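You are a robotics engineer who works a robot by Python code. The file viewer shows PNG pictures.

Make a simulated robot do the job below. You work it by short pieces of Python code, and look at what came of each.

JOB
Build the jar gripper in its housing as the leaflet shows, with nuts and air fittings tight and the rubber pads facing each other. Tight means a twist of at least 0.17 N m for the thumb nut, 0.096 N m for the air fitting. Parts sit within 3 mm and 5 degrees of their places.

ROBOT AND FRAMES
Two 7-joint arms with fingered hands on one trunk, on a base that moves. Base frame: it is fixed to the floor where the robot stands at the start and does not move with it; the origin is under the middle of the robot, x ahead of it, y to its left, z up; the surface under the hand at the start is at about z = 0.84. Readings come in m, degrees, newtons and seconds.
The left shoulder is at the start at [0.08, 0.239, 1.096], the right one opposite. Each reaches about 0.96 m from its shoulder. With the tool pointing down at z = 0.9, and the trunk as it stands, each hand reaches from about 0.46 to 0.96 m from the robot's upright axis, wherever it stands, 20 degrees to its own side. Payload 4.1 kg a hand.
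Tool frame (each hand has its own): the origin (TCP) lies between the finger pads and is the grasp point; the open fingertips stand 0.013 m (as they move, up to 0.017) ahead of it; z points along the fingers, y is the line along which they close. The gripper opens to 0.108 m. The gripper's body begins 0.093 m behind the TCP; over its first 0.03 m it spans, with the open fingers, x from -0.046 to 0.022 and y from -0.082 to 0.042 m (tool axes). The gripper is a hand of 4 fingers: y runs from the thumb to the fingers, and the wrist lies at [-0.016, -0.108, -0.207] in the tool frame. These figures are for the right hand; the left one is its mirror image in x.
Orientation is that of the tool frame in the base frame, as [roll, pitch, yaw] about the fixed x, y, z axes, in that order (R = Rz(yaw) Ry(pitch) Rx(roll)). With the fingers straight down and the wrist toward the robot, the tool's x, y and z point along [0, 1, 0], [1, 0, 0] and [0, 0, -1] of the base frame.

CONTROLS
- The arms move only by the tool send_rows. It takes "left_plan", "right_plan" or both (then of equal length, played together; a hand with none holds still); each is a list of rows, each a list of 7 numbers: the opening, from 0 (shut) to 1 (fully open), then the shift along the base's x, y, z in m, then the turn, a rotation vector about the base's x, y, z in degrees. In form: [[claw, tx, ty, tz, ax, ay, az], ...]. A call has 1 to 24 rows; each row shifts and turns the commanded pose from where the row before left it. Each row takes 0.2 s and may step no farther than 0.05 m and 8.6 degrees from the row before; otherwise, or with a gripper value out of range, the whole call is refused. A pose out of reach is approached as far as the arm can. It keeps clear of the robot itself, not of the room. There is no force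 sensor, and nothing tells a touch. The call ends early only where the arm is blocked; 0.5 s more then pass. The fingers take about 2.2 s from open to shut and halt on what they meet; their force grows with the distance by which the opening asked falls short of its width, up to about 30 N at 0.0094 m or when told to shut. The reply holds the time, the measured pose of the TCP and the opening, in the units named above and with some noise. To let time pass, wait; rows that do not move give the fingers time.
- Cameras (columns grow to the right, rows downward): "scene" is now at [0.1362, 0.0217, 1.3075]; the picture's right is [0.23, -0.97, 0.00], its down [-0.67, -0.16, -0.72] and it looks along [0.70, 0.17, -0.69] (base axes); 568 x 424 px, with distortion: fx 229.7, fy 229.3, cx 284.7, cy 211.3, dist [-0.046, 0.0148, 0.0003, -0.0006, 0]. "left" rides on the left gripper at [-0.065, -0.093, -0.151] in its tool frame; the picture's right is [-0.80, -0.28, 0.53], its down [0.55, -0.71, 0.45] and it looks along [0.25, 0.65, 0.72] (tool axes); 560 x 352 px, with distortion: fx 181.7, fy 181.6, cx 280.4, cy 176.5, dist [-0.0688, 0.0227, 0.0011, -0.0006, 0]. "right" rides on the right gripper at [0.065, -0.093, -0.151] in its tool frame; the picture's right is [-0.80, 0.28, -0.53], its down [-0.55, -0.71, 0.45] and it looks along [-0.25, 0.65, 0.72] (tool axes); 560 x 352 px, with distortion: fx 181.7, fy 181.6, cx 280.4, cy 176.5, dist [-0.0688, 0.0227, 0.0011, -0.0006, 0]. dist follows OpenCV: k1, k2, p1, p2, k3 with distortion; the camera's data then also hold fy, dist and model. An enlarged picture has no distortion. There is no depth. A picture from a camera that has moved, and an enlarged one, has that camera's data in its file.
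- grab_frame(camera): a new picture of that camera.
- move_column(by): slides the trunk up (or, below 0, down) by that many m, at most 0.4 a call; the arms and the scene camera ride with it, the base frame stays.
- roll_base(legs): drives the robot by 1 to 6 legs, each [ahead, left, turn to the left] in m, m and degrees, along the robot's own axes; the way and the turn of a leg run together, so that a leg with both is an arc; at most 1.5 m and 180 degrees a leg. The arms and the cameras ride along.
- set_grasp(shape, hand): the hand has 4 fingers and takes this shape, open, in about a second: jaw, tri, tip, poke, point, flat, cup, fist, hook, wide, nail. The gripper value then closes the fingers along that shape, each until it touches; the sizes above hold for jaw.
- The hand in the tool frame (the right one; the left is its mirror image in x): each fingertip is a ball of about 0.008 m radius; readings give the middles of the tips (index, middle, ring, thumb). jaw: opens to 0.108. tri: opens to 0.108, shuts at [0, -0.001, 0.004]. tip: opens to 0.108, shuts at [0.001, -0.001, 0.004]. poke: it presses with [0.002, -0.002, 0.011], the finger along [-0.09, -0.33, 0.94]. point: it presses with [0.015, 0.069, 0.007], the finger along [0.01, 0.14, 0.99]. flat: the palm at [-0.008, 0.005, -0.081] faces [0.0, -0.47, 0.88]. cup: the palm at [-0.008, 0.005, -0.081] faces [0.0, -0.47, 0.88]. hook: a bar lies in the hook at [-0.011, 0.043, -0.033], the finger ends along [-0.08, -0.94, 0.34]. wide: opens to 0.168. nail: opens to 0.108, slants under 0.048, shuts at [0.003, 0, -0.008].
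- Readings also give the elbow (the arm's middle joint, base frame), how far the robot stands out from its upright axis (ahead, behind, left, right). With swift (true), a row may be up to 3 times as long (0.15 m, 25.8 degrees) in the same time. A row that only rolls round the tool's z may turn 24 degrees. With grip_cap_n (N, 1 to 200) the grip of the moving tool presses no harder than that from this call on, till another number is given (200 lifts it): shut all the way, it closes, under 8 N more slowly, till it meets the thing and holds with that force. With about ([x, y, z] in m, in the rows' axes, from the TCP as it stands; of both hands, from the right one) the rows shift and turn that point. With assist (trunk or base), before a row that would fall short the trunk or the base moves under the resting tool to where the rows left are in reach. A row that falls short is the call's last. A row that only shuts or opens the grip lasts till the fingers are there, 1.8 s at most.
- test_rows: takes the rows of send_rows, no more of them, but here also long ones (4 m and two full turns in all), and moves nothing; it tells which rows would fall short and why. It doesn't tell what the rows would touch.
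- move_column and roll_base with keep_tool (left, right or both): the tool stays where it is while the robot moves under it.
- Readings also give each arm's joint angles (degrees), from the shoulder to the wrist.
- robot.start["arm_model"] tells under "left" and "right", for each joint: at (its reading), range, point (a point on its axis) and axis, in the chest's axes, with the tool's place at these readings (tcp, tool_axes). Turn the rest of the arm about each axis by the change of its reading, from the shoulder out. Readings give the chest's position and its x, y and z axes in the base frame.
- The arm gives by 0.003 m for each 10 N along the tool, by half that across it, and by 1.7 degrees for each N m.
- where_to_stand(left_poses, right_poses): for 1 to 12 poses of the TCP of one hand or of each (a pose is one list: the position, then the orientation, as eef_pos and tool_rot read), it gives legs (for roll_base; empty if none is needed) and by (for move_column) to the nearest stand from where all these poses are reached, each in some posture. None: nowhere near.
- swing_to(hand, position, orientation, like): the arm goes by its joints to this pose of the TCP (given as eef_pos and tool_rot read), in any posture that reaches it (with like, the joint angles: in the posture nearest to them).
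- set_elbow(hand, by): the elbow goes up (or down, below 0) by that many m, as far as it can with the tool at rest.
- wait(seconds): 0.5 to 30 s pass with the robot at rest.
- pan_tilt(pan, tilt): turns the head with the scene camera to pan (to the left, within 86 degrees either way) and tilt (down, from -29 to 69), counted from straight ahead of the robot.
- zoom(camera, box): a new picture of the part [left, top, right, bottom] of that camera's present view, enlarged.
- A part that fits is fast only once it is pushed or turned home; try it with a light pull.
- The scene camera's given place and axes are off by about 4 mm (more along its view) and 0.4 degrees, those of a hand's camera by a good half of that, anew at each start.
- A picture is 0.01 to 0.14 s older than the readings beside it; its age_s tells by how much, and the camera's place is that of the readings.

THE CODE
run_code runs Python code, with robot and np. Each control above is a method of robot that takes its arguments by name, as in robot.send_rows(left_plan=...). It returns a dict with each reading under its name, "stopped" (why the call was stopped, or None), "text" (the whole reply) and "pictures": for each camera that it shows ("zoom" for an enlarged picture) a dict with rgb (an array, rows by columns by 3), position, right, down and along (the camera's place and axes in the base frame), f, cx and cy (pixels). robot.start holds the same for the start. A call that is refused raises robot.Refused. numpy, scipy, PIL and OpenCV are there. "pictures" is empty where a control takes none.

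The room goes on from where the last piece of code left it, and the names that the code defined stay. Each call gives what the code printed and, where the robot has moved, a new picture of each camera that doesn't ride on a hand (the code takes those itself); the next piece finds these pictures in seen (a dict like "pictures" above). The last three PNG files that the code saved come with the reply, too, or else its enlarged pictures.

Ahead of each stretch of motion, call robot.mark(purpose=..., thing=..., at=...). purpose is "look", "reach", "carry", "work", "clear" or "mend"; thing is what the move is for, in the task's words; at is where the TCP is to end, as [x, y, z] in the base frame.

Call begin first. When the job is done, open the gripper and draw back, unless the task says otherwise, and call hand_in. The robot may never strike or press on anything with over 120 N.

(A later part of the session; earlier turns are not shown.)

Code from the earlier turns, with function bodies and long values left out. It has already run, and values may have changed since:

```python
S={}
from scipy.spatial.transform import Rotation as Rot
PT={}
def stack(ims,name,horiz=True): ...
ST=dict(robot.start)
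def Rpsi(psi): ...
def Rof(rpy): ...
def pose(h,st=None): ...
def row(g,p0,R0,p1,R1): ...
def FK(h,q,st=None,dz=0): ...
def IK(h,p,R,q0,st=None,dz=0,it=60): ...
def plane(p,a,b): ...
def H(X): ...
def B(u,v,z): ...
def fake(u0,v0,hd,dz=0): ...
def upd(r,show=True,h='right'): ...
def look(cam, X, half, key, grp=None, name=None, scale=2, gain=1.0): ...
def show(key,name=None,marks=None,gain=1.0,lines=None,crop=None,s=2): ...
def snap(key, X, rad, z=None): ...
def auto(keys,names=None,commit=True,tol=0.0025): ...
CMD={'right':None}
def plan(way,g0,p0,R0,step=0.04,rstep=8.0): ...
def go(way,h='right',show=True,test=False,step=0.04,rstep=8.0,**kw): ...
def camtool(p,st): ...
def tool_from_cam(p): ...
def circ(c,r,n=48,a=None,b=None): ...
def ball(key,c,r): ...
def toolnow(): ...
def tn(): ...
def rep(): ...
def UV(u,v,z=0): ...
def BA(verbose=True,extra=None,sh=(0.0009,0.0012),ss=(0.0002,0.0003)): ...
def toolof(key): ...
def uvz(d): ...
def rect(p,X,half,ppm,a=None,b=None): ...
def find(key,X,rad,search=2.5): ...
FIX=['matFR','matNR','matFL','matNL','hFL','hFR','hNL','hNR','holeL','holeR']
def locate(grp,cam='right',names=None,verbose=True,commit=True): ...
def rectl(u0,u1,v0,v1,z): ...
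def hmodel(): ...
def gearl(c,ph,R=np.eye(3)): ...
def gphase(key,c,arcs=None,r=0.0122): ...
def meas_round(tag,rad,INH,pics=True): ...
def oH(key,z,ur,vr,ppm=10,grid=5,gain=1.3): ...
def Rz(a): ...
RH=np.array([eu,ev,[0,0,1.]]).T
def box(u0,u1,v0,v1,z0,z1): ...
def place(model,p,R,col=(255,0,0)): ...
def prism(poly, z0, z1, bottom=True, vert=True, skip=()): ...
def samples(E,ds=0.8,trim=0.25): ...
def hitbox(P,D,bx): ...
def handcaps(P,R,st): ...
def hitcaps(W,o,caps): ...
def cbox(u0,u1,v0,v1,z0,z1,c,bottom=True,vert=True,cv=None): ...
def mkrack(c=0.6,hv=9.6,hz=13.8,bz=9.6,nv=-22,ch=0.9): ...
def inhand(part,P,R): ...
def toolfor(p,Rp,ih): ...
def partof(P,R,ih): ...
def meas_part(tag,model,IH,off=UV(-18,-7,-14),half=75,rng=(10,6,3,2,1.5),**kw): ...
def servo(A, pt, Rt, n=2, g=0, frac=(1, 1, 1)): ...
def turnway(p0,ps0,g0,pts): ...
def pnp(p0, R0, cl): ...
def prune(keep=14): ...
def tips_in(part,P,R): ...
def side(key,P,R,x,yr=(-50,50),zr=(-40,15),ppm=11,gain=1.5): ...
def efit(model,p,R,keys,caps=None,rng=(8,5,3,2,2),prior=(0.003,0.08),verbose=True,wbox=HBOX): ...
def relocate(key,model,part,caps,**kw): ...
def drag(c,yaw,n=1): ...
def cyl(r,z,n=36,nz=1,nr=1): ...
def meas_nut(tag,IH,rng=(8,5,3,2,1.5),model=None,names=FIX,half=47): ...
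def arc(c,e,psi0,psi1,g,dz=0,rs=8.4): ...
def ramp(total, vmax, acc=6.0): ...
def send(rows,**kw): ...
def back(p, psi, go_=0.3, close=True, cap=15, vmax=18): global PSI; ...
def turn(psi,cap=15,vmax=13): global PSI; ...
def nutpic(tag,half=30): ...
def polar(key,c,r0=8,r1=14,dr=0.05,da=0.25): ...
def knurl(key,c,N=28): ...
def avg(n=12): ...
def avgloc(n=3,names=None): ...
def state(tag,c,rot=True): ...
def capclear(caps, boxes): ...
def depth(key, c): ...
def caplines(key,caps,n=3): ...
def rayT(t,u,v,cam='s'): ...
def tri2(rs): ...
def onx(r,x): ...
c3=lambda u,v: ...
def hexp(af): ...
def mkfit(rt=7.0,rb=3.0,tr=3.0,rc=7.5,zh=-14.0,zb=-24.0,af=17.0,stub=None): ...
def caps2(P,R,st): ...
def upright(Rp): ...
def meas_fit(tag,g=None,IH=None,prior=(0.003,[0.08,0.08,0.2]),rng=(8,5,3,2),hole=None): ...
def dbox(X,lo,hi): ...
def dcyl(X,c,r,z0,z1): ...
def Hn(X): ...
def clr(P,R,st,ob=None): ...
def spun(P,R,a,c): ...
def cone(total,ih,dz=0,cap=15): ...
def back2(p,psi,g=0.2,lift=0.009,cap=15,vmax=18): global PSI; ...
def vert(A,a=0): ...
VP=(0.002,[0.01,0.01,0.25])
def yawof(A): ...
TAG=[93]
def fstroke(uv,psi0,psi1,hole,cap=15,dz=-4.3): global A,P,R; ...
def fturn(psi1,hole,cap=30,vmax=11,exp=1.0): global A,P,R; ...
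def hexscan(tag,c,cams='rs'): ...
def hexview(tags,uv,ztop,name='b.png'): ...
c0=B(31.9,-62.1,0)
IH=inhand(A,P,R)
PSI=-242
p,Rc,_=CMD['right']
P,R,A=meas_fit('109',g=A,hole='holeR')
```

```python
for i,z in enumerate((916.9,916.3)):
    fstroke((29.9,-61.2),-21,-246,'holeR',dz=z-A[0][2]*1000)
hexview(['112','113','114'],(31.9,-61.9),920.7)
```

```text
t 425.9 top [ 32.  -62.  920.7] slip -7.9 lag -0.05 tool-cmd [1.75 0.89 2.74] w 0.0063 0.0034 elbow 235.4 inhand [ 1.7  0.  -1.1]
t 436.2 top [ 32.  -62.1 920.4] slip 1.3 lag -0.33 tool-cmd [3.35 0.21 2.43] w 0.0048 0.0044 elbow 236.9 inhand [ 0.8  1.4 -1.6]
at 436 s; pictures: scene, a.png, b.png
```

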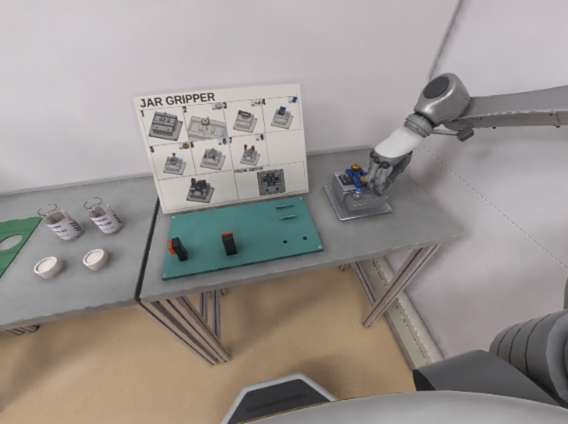

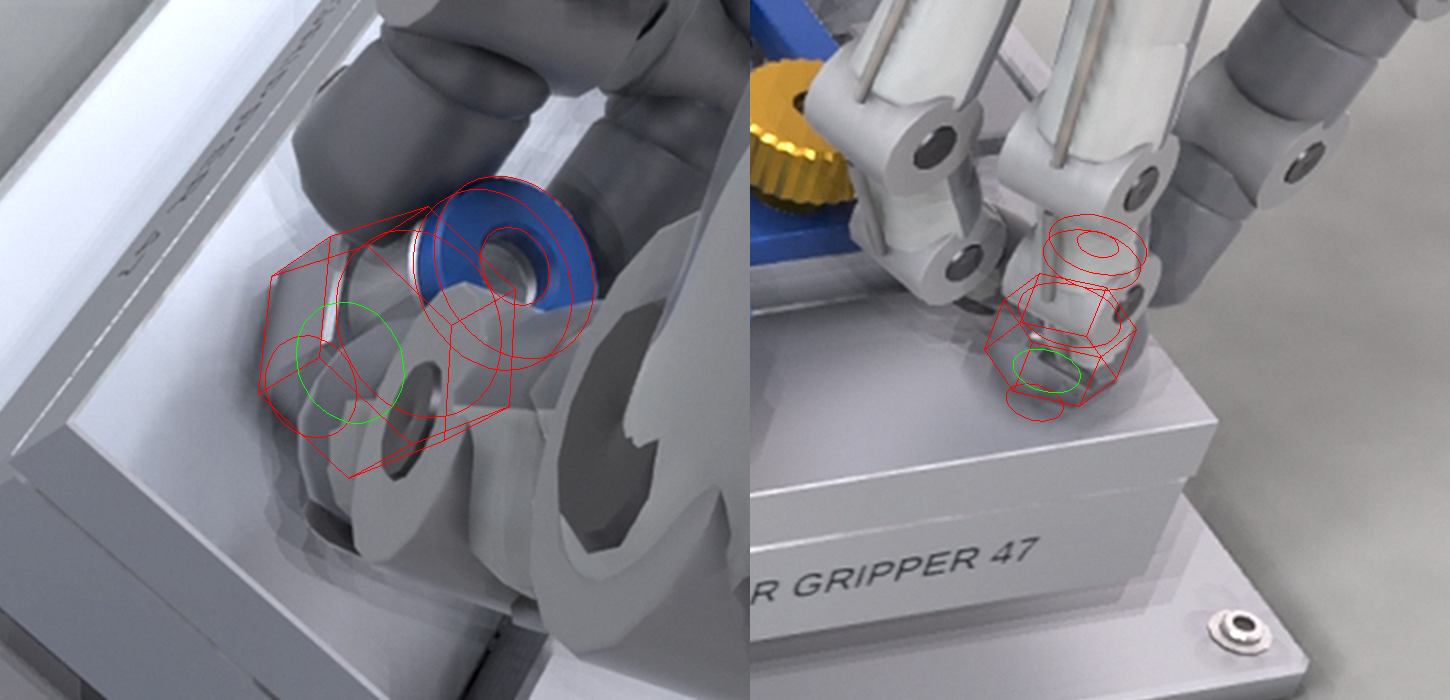

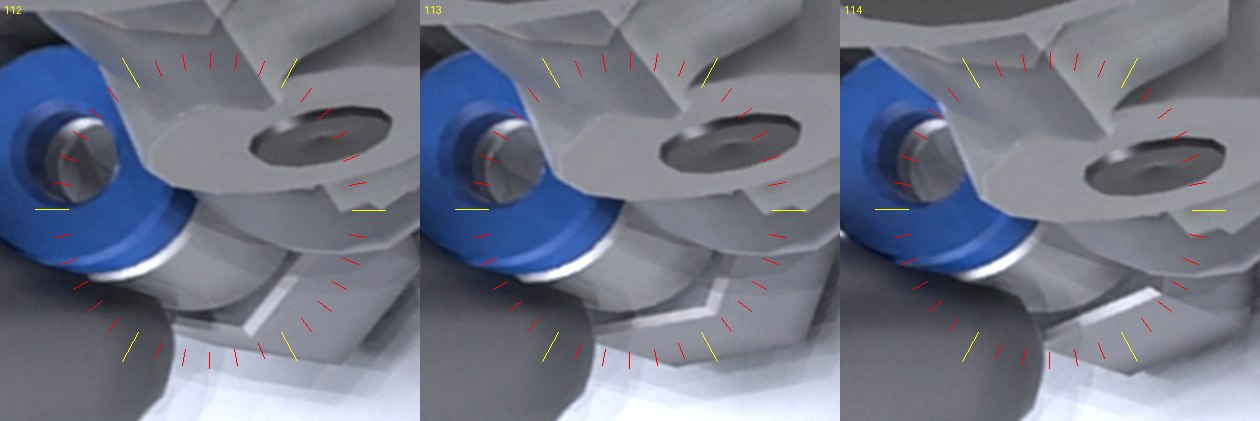

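```python
back2(B(29.8,-61.4,916.0),-108,cap=25)
P,R,A=meas_fit(str(TAG[0]),g=vert(A),prior=VP,hole='holeR');t0=str(TAG[0]);TAG[0]+=1
d=fturn(-213,'holeR',cap=25)
hexview(['114',t0,str(TAG[0]-1)],(31.9,-61.9),920.3)
```

```text
t 441.2 stop None H [ 31.3 -62.5 918.2] rot [-179.9, 0.2, -17.7] psi -107.7 w 0.0064 elbow [ 155.3 -239.1 1247.9] q [103.4, 68.3, -109.4, 97.2, -81.6, 103.5, -19.1]
  tips [[9.0, 9.9, 4.2], [-8.6, 10.6, 5.6], [-26.9, -6.7, -62.5], [-0.5, -13.0, 2.8]]
r115 {'hFR': 0.5, 'hNL': 0.8, 'hNR': 1.6} shift [-0.6 -0.   0.8] sd [0.3 0.2 0.2]
   tool [ 30.6 -63.1 918.2] tool-cmd [ 0.78 -1.69  2.2 ] eef-tool [0.74 0.62 0.  ] rot [0.06 0.05 0.23]
fit [ 31.9 -62.1 920.6] rot uvz [  -0.25    0.03 -157.74] n [78, 116] med 0.66 inl 0.55
  axis [0.  0.3] stub [ 31.9 -62.3 888.6] in hand [ 1.5  0.7 -2.4]
t 443.9 psi -213 top [ 32.  -61.8 920.5] yaw 94.0 slip -3.3 lag 0.28 0.3 tool-cmd [5.74 1.42 3.03] w 0.0 inhand [-1.2  3.8 -1.5] [[8.8, 7.7, 4.0], [-11.4, -8.4, -2.4], [0.7, -8.8, 3.0]]
['fit [ 32.  -61.8 920.5] rot uvz [ 0.01 -0.08 93.96] n [20, 59] med 0.4 inl 0.68']
at 444 s; pictures: scene, a.png, b.png
```

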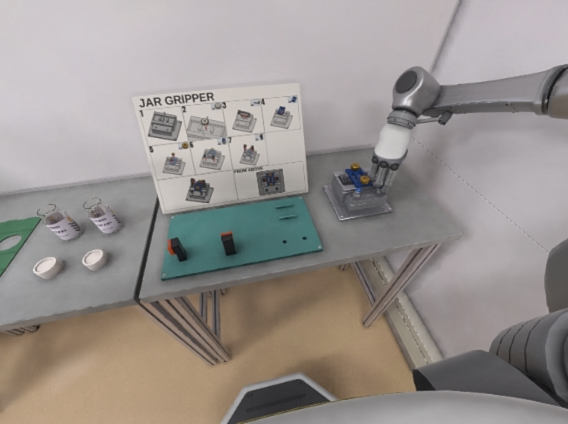

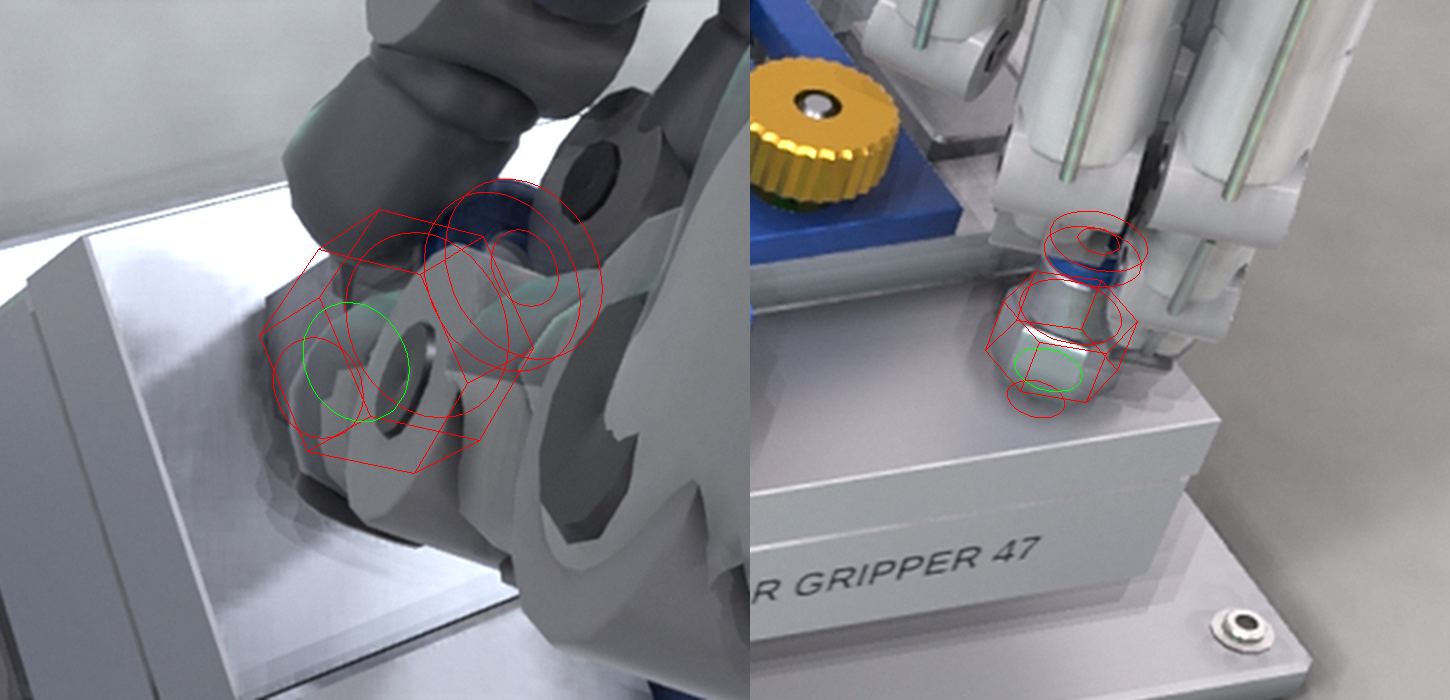

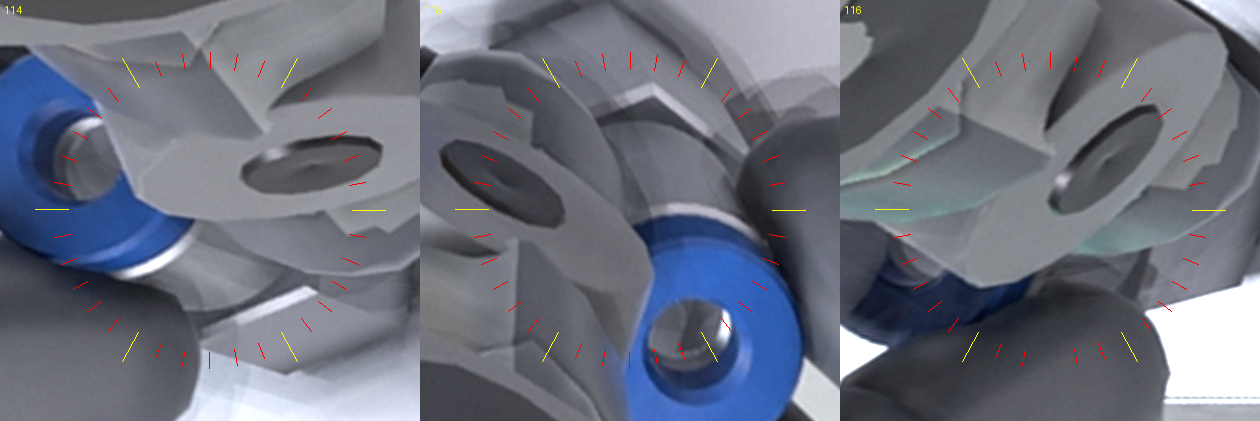

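```python
r=send([[0.2,0,0,0,0,0,0]]);CMD['right']=(*CMD['right'][:2],0.2);upd(r)
P,R,A=meas_fit('117',g=vert(A,10),prior=VP,hole='holeR');TAG[0]=118
hexview(['115','117'],(31.9,-61.9),920.3)
```

```text
t 445.2 stop None H [ 32.5 -61.4 920.3] rot [179.9, 0.1, -122.9] psi 147.1 w 0.0229 elbow [ 210.4 -282.5 1215.2] q [93.9, 77.6, -111.3, 82.7, -36.8, 87.9, 52.7]
  tips [[8.9, 18.2, 3.8], [-9.1, 19.1, 3.4], [-26.2, -7.2, -59.6], [-0.5, -18.6, 3.6]]
r117 {'matFR': 0.6, 'hFR': 0.4, 'hNR': 0.5} shift [-0.6  0.2  0. ] sd [0.2 0.2 0.2]
   tool [ 31.9 -60.8 918.8] tool-cmd [2.12 0.59 2.78] eef-tool [ 0.56 -0.58  1.52] rot [0.09 0.08 0.22]
fit [ 32.  -62.2 920.2] rot uvz [ -0.3   -0.09 105.25] n [80, 13] med 0.55 inl 0.57
  axis [-0.1  0.3] stub [ 32.1 -62.3 888.2] in hand [ 1.   0.9 -1.5]
at 445 s; pictures: scene, a.png, b.png
```

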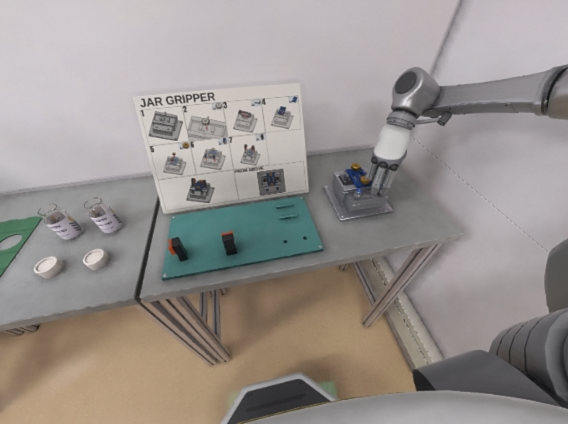

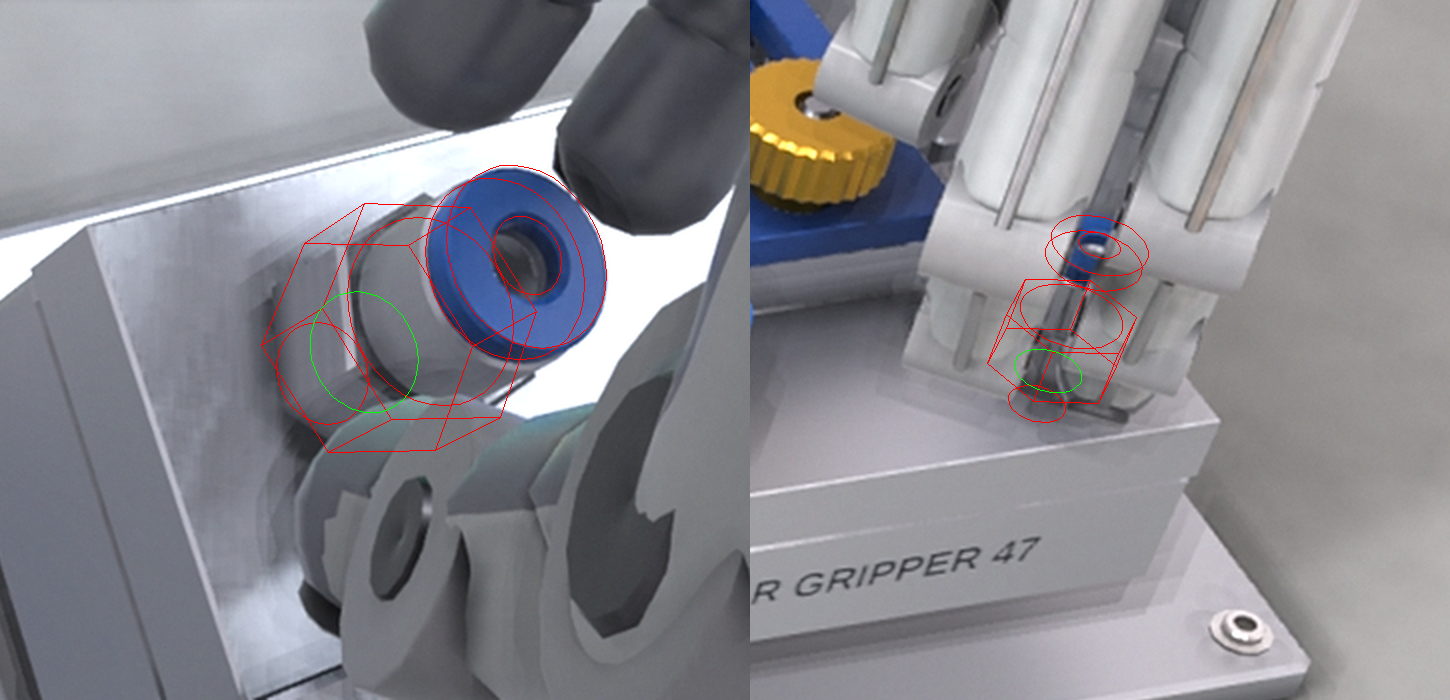

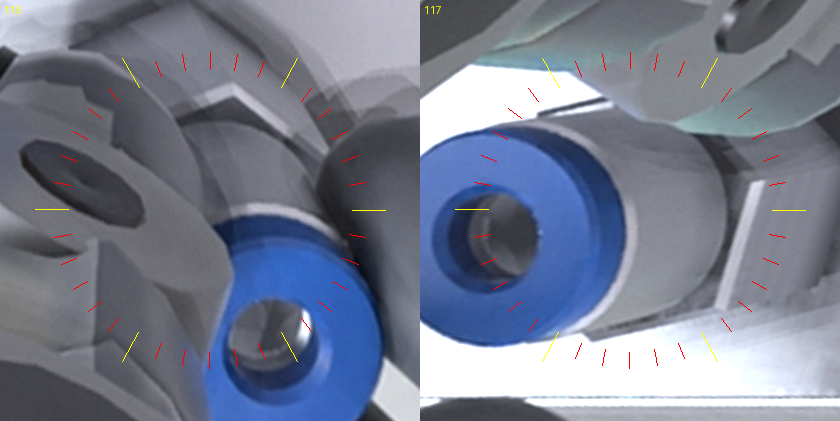

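```python
Rg=Rpsi(PSI)
r=go([(B(29.7,-62.2,914.8),Rg,0.2,2)],show=False)
r=send([[0,0,0,0,0,0,0]],grip_cap_n=22);CMD['right']=(*CMD['right'][:2],0);upd(r)
A=(A[0],RH@Rz(12.5))
P,R,A=meas_fit('118',g=A,prior=VP,hole='holeR');TAG[0]=119
d=fturn(-235,'holeR',cap=22,vmax=5,exp=0.5)
hexview(['117','118','119'],(31.9,-61.9),920.3)
```

```text
t 447.3 stop None H [ 34.1 -64.  917.3] rot [179.8, 0.1, -122.9] psi 147.1 w 0.0069 elbow [ 207.3 -280.8 1218.2] q [93.7, 77.7, -111.3, 82.9, -36.8, 87.9, 52.5]
  tips [[9.7, 6.3, 4.0], [-10.2, 10.9, 4.1], [-27.2, -7.0, -65.0], [-0.5, -13.4, 2.7]]
r118 {'matFR': 0.5, 'hFR': 0.2, 'hNR': 0.2} shift [ 0.3 -0.5 -0.5] sd [0.2 0.2 0.2]
   tool [ 33.  -62.5 917.3] tool-cmd [ 3.34 -0.32  2.52] eef-tool [ 1.03 -1.46 -0.02] rot [0.23 0.09 0.24]
fit [ 32.2 -62.1 920.2] rot uvz [ 0.17  0.25 13.94] n [50, 37] med 0.77 inl 0.48
  axis [ 0.2 -0.2] stub [ 32.1 -62.  888.2] in hand [-0.9  0.3 -2.9]
t 448.8 psi -235 top [ 32.  -62.2 920.1] yaw 5.3 slip 13.3 lag 0.69 0.8 tool-cmd [ 2.93 -0.78  2.89] w 0.0047 inhand [-1.   0.2 -2.4] [[9.4, 4.3, 3.4], [-6.7, 12.2, 4.5], [-0.5, -13.4, 2.7]]
['fit [ 32.  -62.2 920.1] rot uvz [0.05 0.04 5.27] n [50, 27] med 0.55 inl 0.56']
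at 449 s; pictures: scene, a.png, b.png
```

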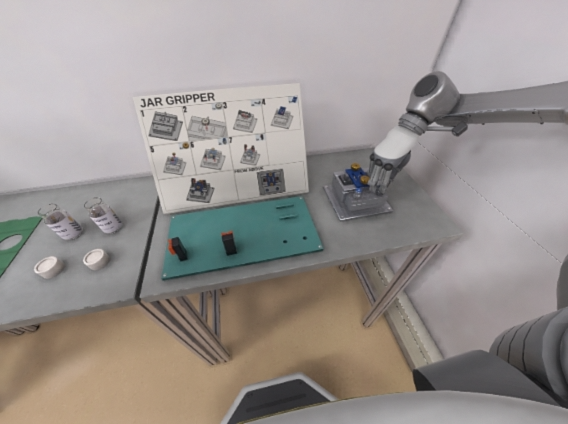

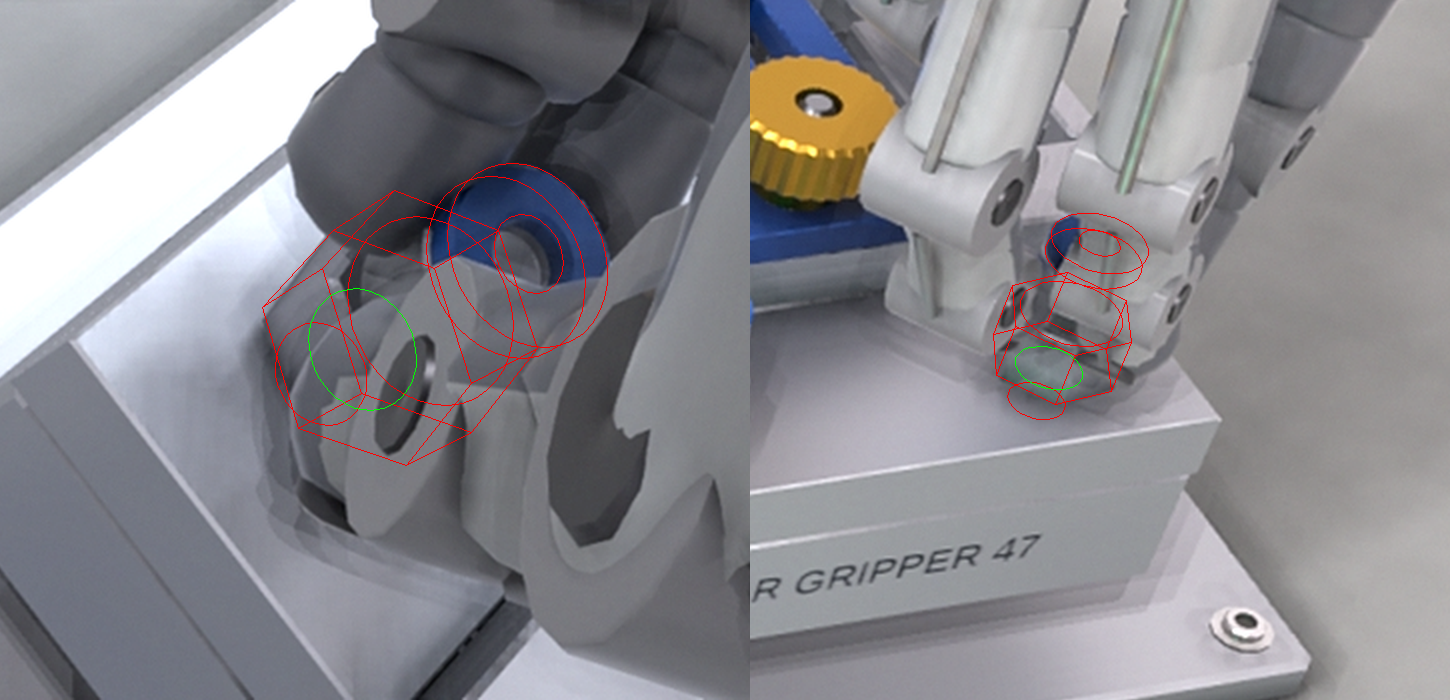

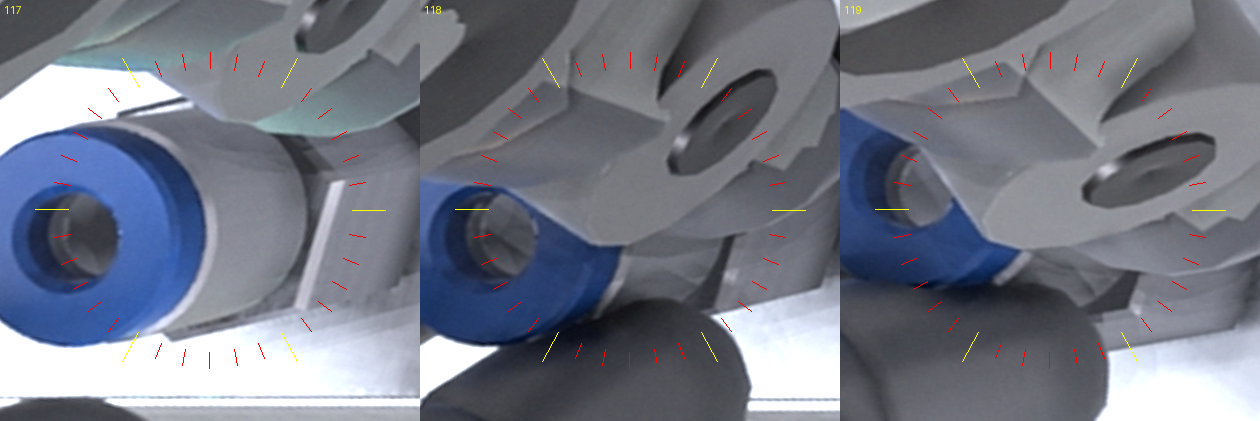

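```python
robot.mark(purpose='clear',thing='second air fitting',at=list(map(float,B(29.7,-62.2,950))))
r=send([[0.22,0,0,0,0,0,0]]);CMD['right']=(*CMD['right'][:2],0.22);upd(r)
P,R,A=meas_fit('120',g=(A[0],RH@Rz(12)),prior=VP,hole='holeR')
look('scene',B(-480,-122,880),26,'sF1','s120');look('scene',B(-370,-132,880),26,'sF2','s120')
look('left',B(-480,-122,880),30,'lF1','lF');look('left',B(-370,-132,880),30,'lF2','lF')
stack([show('sF1',s=1,gain=1.7),show('sF2',s=1,gain=1.7)],'b.png');stack([show('lF1',s=1,gain=1.5),show('lF2',s=1,gain=1.5)],'c.png')
print([k for k in S if 'leaf' in k.lower()]);print([k for k in PT])
```

```text
t 450.3 stop None H [ 33.4 -64.2 916.3] rot [179.9, -0.2, -144.9] psi 125.1 w 0.0271 elbow [ 227.6 -315.4 1213.2] q [92.7, 83.5, -111.1, 88.1, -32.8, 75.8, 68.7]
  tips [[9.3, 19.9, 3.7], [-8.6, 20.2, 4.2], [-26.8, -7.6, -61.4], [-1.0, -20.9, 3.0]]
r120 {'matNR': 1.0, 'hFR': 0.4, 'hNR': 1.0} shift [ 1.3  0.5 -0.7] sd [0.3 0.3 0.2]
   tool [ 32.  -62.4 917. ] tool-cmd [ 2.29 -0.24  2.19] eef-tool [ 1.41 -1.81 -0.69] rot [-0.15  0.24  0.14]
fit [ 32.1 -62.1 920.5] rot uvz [-0.16 -0.08  6.32] n [114, 59] med 0.58 inl 0.58
  axis [-0.1  0.2] stub [ 32.1 -62.2 888.5] in hand [-0.3 -0.2 -3.5]
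[]
['matFR', 'matNR', 'gear', 'nut1', 'fitL', 'fitR', 'hFL', 'hNL', 'hNR', 'holeL', 'holeR', 'pin', 'studN', 'studF', 'matFL', 'matNL', 'nut2', 'covH1', 'covH0', 'covA', 'covB', 'covC', 'leafBL', 'leafBR', 'hFR']
at 450 s; pictures: scene, a.png, b.png, c.png
```

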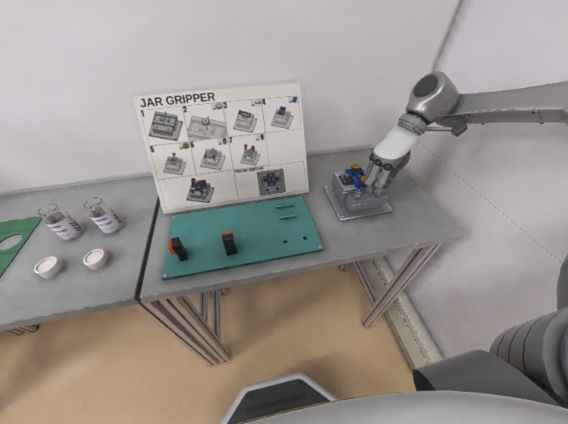

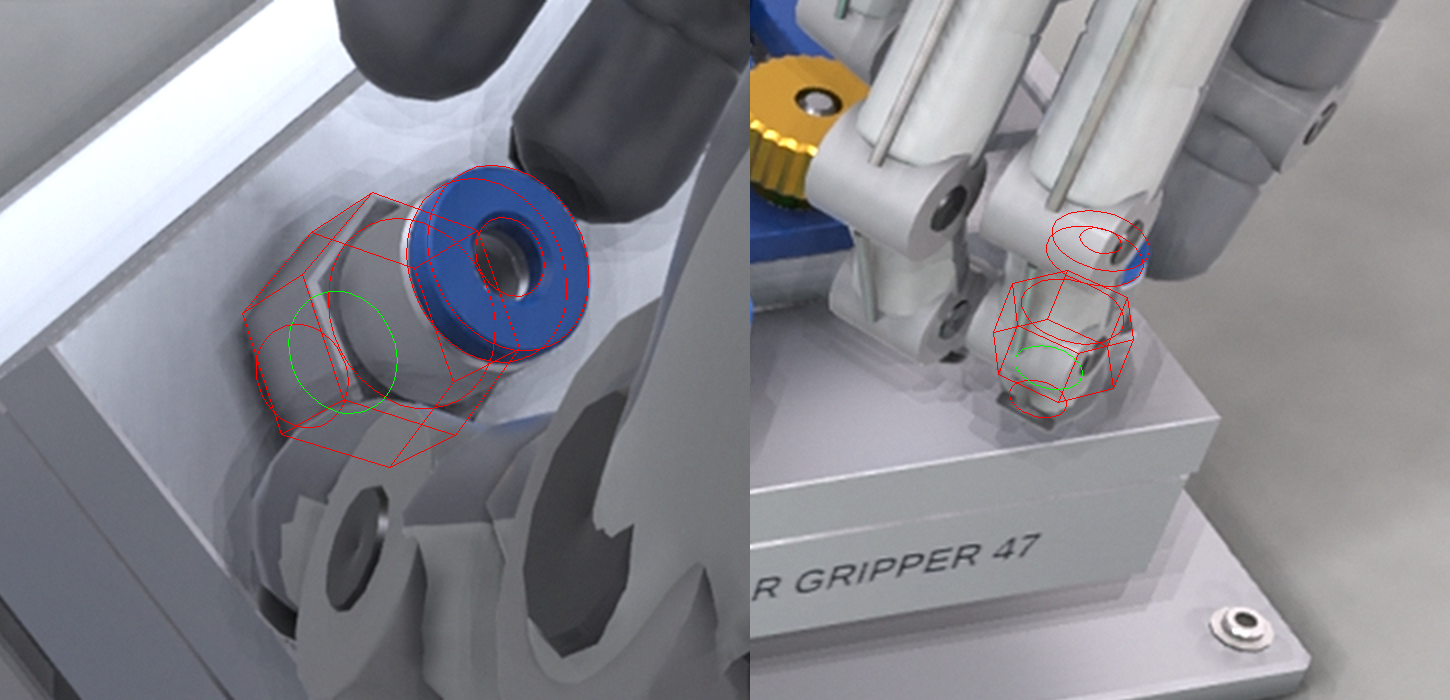

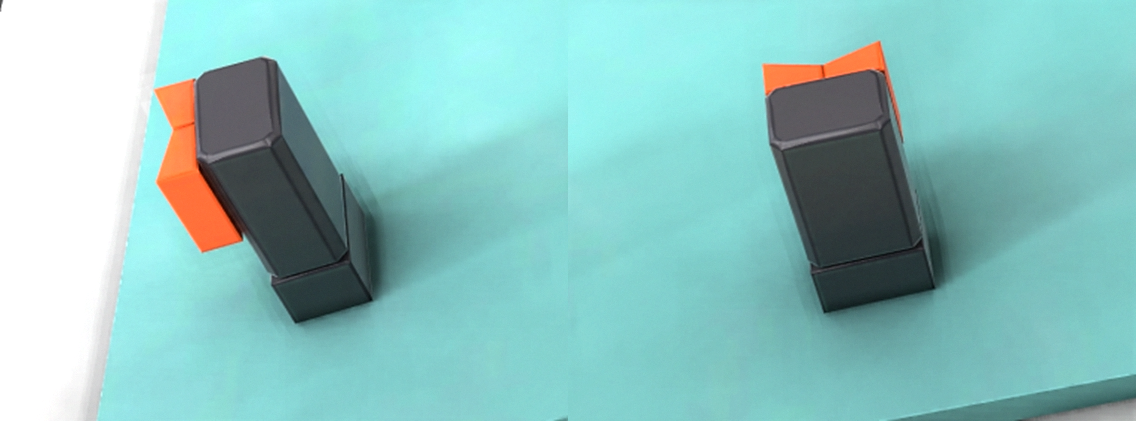

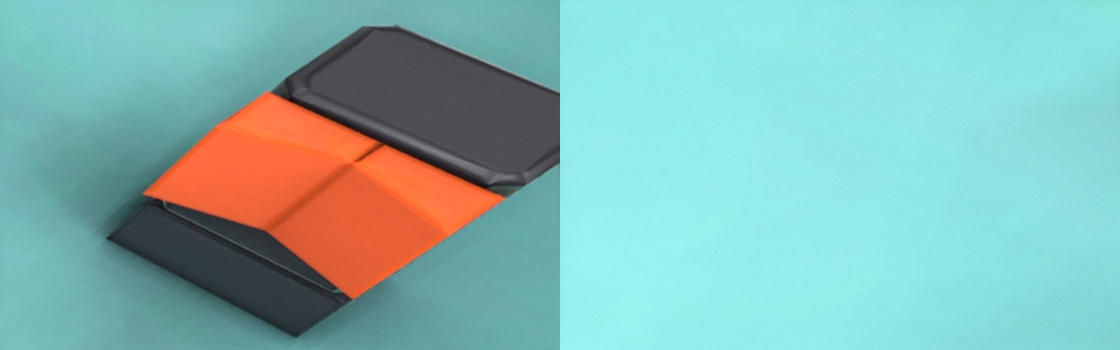

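```python
look('left',B(-480,-122,885),45,'lF1','lF');look('left',B(-370,-132,885),75,'lF2','lF')
a=stack([oH('sF1',908.9,(-505,-460),(-145,-100),ppm=12,gain=1.8),oH('sF2',908.9,(-392,-347),(-150,-105),ppm=12,gain=1.8)],None)
b=stack([oH('sF1',848.9,(-505,-460),(-145,-100),ppm=12,gain=1.8),oH('sF2',848.9,(-392,-347),(-150,-105),ppm=12,gain=1.8)],None)
stack([a,b],'a.png',horiz=False)
stack([show('lF1',s=1,gain=1.5),show('lF2',s=1,gain=1.5)],'c.png')
```

```text
at 450 s; pictures: a.png, c.png
```

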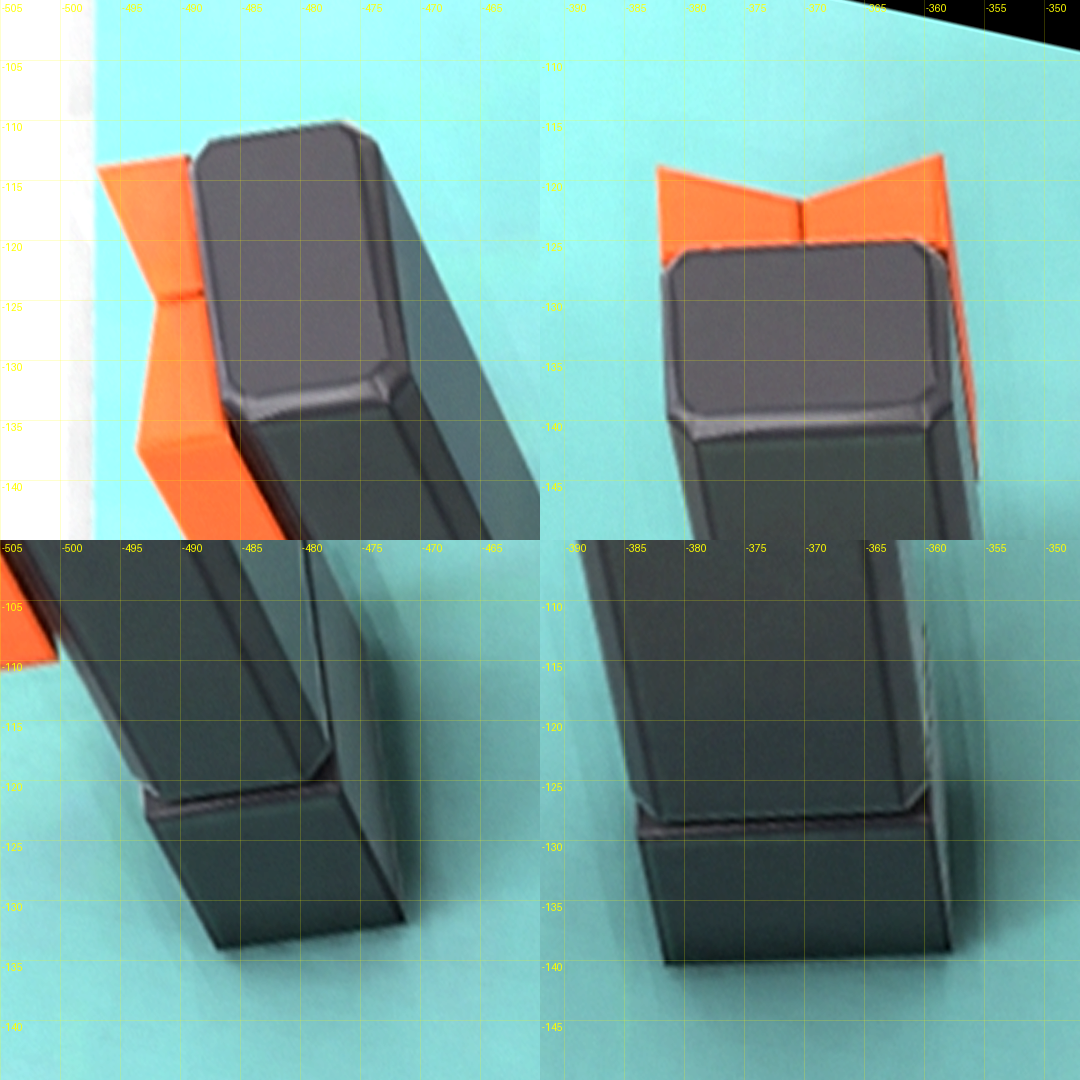

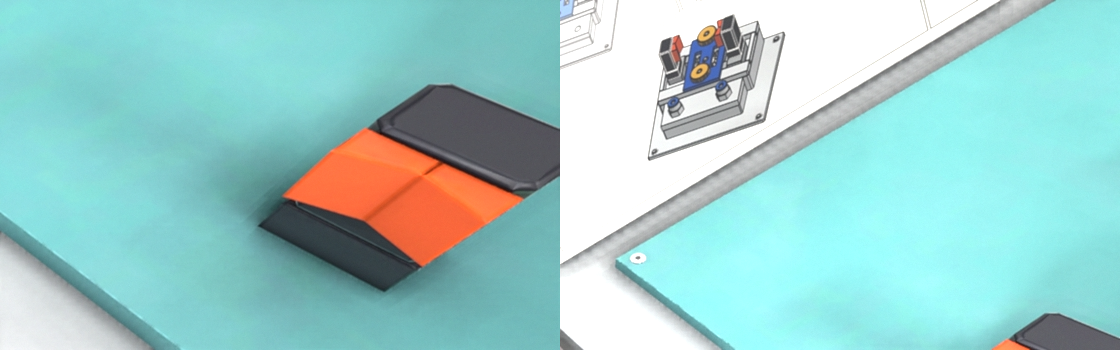

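```python
def mkfin(hb=14.2,ht=60,p0=31,p1=59,pe=16,pv=12):
    E=prism([(-8,-12),(8,-12),(8,12),(-8,12)],0,hb)
    oc=[(-6,-12),(6,-12),(8,-10),(8,10),(6,12),(-6,12),(-8,10),(-8,-10)]
    E+=prism(oc,hb+1,ht-1.2,bottom=False)
    E+=[e for e in prism([(-5.5,-10.8),(5.5,-10.8),(6.8,-9.5),(6.8,9.5),(5.5,10.8),(-5.5,10.8),(-6.8,9.5),(-6.8,-9.5)],ht-1,ht,bottom=False,vert=False)]
    E+=prism([(8,-12),(pe,-12),(pv,0),(pe,12),(8,12)],p0,p1,skip=(4,))
    return (samples(E,0.9),[(-8,8,-12,12,0,hb),(-6.3,6.3,-12,12,hb,ht-1),(-8,8,-10.3,10.3,hb,ht-1),(8,pv,-12,12,p0,p1),(8,pe-1.5,-12,-8,p0,p1),(8,pe-1.5,8,12,p0,p1)]),[[a,b] for a,b,_,_ in E]
MFIN,FINL=mkfin()
F1p=efit(MFIN,B(-480.7,-121.1,848.9),RH@Rz(188.3),['sF1'],rng=(5,3,2),prior=(0.0008,[0.001,0.001,0.1]),wbox=[])
F2p=efit(MFIN,B(-370,-131.9,848.9),RH@Rz(92.6),['sF2'],rng=(5,3,2),prior=(0.0008,[0.001,0.001,0.1]),wbox=[])
stack([show('sF1',s=2,gain=1.7,lines=place(FINL,*F1p),crop=(250,60,850,700)),show('sF2',s=2,gain=1.7,lines=place(FINL,*F2p),crop=(300,60,850,700))],'a.png')
look('scene',B(0,0,915),32,'sT','s120');show('sT','b.png',gain=1.2)
```

```text
fit [-480.8 -121.3  848.7] rot uvz [   0.01    0.   -170.94] n [410] med 0.46 inl 0.62
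fit [-370.  -132.   848.7] rot uvz [ 0.01  0.01 92.23] n [354] med 0.32 inl 0.68
at 450 s; pictures: a.png, b.png
```

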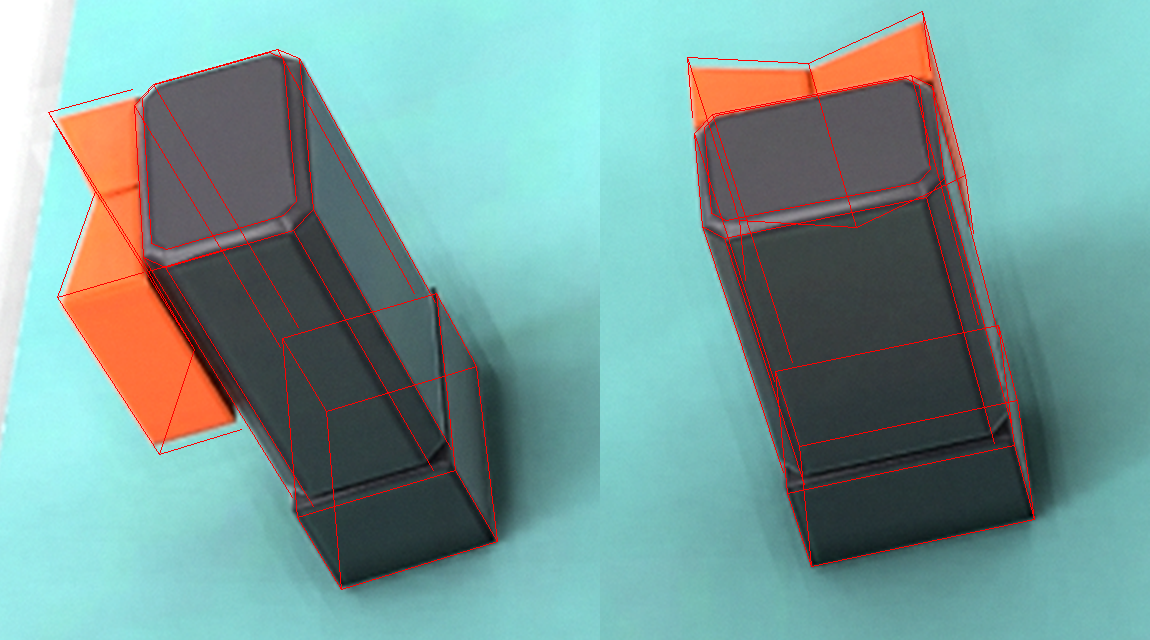

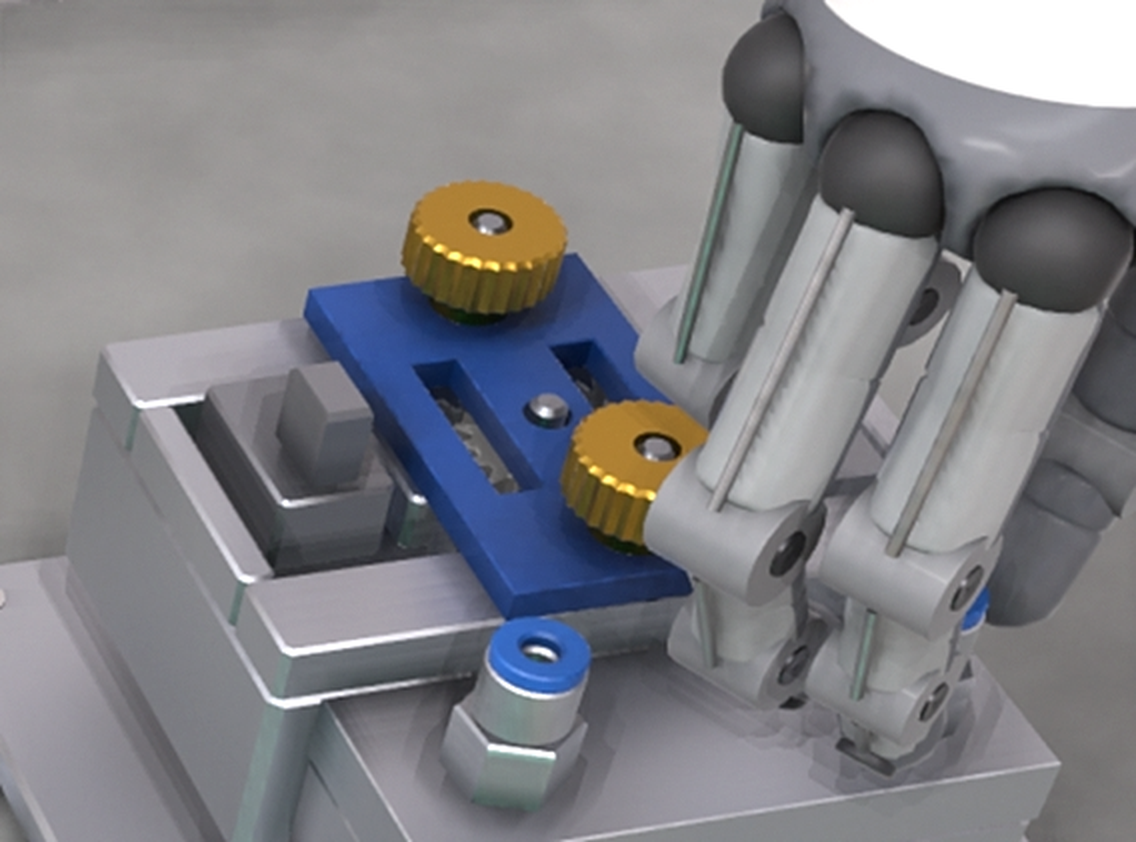

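```python
MFIN,FINL=mkfin(p0=32.2,p1=57.8,ht=59.8)
F1p=efit(MFIN,*F1p,['sF1'],rng=(4,3,2),prior=(0.0008,[0.001,0.001,0.1]),wbox=[])
F2p=efit(MFIN,*F2p,['sF2'],rng=(4,3,2),prior=(0.0008,[0.001,0.001,0.1]),wbox=[])
def Rx(a):return Rot.from_euler('x',a,degrees=True).as_matrix()
def gripF(Fp):
    x=Fp[1][:,0];psi=np.degrees(np.arctan2(-x[1],-x[0]));return Fp[0]+Fp[1]@[0.0018,0,0.0495],Rpsi(psi)@Rx(-2.5),psi
pg,Rg,psg=gripF(F2p);print(H(pg),psg)
OFF=UV(-0.7,0.7,-2.2)
way=[(B(29.7,-62.2,936),Rpsi(-235),0.22),(B(15,-70,955),Rpsi(-231),0.25),(B(-310,-125,958),Rpsi(-175),0.35),(pg+OFF+UV(10,1,45),Rg,0.35),(pg+OFF+UV(0,0,29),Rg,0.35,2)]
go(way+[(pg+OFF,Rg,0.35)],test=True,step=0.045)
robot.mark(purpose='reach',thing='black finger',at=list(map(float,pg)))
r=go(way,step=0.045)
FIXN=[k for k in FIX if k not in('holeL','holeR')]
def meas_fin(tag,g=None,IH=None,prior=(0.003,[0.08,0.08,0.08]),rng=(8,5,3,2),extra=(),half=70,gain=1.7,cams='rs',wb=()):
    P,R=locate('r'+tag,names=FIXN,commit=False)
    if g is None:g=partof(P,R,IH)
    c=g[0]+[0,0,0.028];look('right',c,half,'r'+tag);look('scene',c,36,'s'+tag);locate('s'+tag,'scene',names=FIXN,commit=False,verbose=False)
    A=efit(MFIN,*g,[c_+tag for c_ in cams],[(a,b,r*0.95) for a,b,r in caps2(P,R,ST)],rng=rng,prior=prior,wbox=list(wb))
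    print('  axis',(RH.T@A[1][:,2]*57.3).round(1)[:2],'in hand',(1000*R.T@(A[0]+A[1]@[0,0,0.0495]-P)).round(1),'rel yaw',round(np.degrees(np.arctan2(*(R.T@-A[1][:,0])[:2])),1))
    L=place(FINL,*A)+list(extra)
    stack([show('r'+tag,s=2,gain=gain,lines=L,crop=(150,0,950,700)),show('s'+tag,s=2,gain=gain,lines=L,crop=(250,70,900,770))],'a.png')
    return P,R,A
P,R,A=meas_fin('121',g=F2p,prior=(0.002,[0.001,0.001,0.05]))
```

```text
fit [-480.8 -121.3  848.9] rot uvz [   0.01    0.   -170.98] n [423] med 0.43 inl 0.66
fit [-370.  -131.9  848.7] rot uvz [ 0.02  0.01 92.53] n [384] med 0.39 inl 0.68
[-370.1 -130.2  898.2] -165.26961588453634
15 every row is in reach
right fingertips at the last pose, as now bent (base frame): [[0.449, 0.256, 0.896], [0.444, 0.273, 0.896], [0.468, 0.298, 0.959], [0.486, 0.276, 0.895]]
t 454.2 stop None H [-370.1 -130.3  926.3] rot [177.4, 0.2, -75.2] psi -165.2 w 0.0394 elbow [ -80.5 -121.4 1214. ] q [103.9, 28.1, -101.7, 82.0, -33.5, 87.3, 55.9]
  tips [[8.9, 25.9, 3.9], [-10.4, 26.3, 3.9], [-26.9, -7.7, -59.7], [-1.9, -27.0, 2.8]]
  cmd [-370.8 -129.5  925. ] meas-cmd [-0.6 -0.9  1.3]
r121 {'matNR': 0.1} shift [0.1 0.3 0.2] sd [0.6 0.3 0.6]
   tool [-370.7 -130.4  925.4] tool-cmd [ 0.05 -0.94  0.37] eef-tool [0.67 0.13 0.88] rot [0.15 0.08 0.09]
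fit [-369.5 -132.8  849.7] rot uvz [ 0.01  0.02 90.58] n [351, 125] med 0.48 inl 0.69
  axis [ 0. -0.] in hand [ 1.2  1.3 26.3] rel yaw -2.0
at 454 s; pictures: scene, a.png
```

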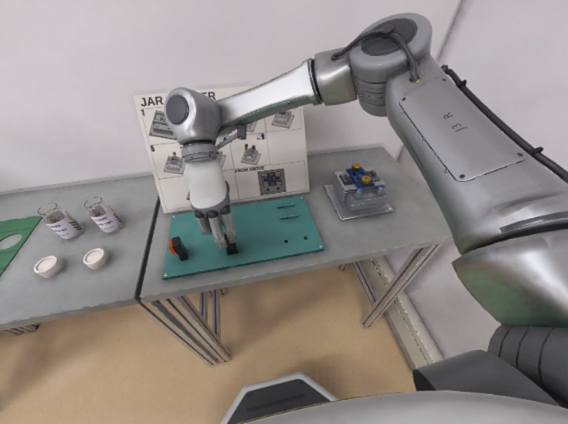

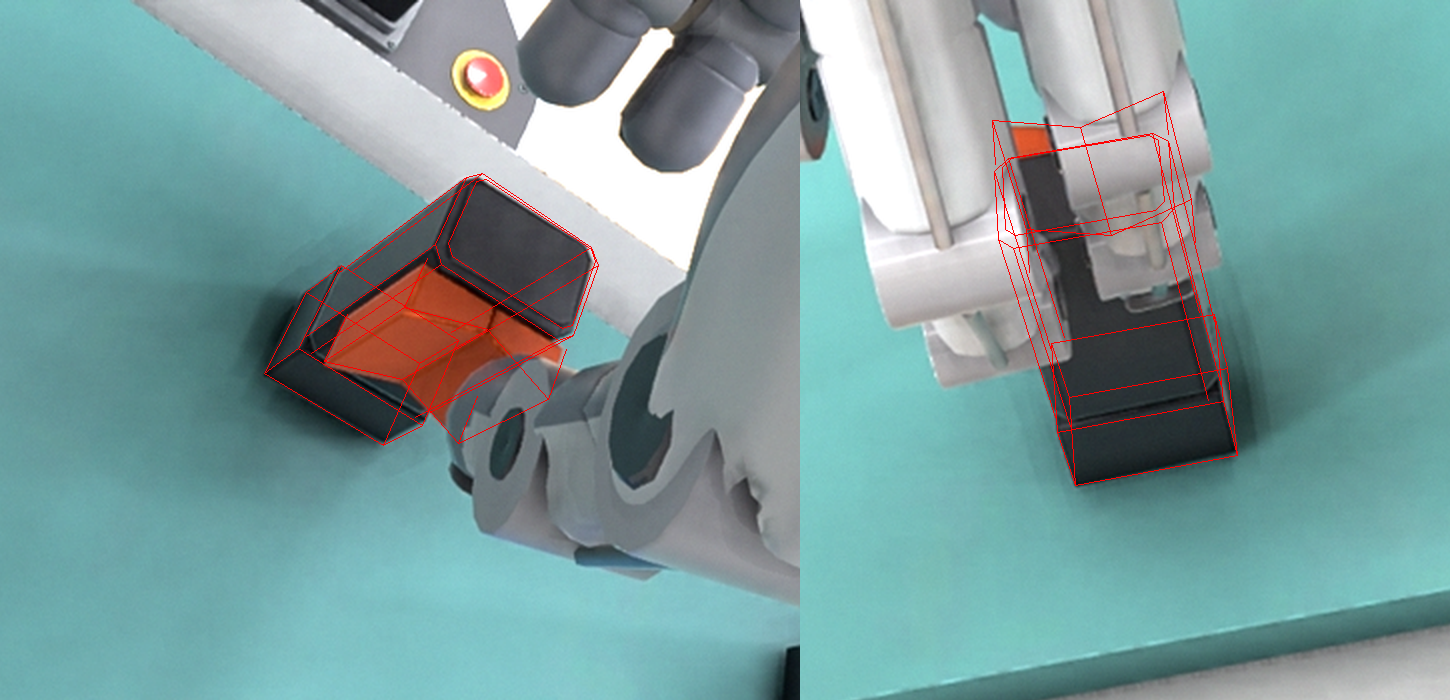

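```python
pc=pg+OFF+UV(0.7,-0.6,0.7)
r=go([(pc+[0,0,0.008],Rg,0.33),(pc,Rg,0.31,2)],step=0.012)
P,R,A=meas_fin('122',g=F2p,prior=(0.002,[0.001,0.001,0.05]),rng=(6,4,3,2))
print(tips_in(A,P,R),tips_in(F2p,P,R))
```

```text
t 455.3 stop None H [-368.5 -128.6  898.9] rot [177.4, 0.2, -75.2] psi -165.2 w 0.0346 elbow [ -82.9 -120.2 1197.6] q [101.7, 27.3, -102.7, 81.8, -35.1, 85.5, 55.2]
  tips [[8.9, 23.4, 3.8], [-9.4, 24.3, 3.8], [-26.9, -7.7, -59.7], [-2.7, -25.5, 2.4]]
  cmd [-370.1 -130.1  896.7] meas-cmd [ 1.8 -1.3  2.2]
r122 {'matNR': 0.1} shift [0.4 0.9 0.8] sd [0.7 0.4 0.7]
   tool [-370.  -129.3  899.7] tool-cmd [0.09 0.8  2.93] eef-tool [ 1.53  0.69 -0.78] rot [0.09 0.07 0.02]
fit [-370.2 -132.4  849.5] rot uvz [ 0.01  0.01 92.68] n [358, 33] med 0.51 inl 0.64
  axis [ 0. -0.] in hand [-0.3  3.1  0.8] rel yaw 0.1
[array([-20.4,  -9.2,  47.4]), array([-21.3,   9.1,  47.5]), array([28.5,  2.3, 46.6])] [array([-20.8,  -9. ,  48.2]), array([-21.8,   9.3,  48.2]), array([28.1,  2.6, 47.4])]
at 455 s; pictures: scene, a.png
```

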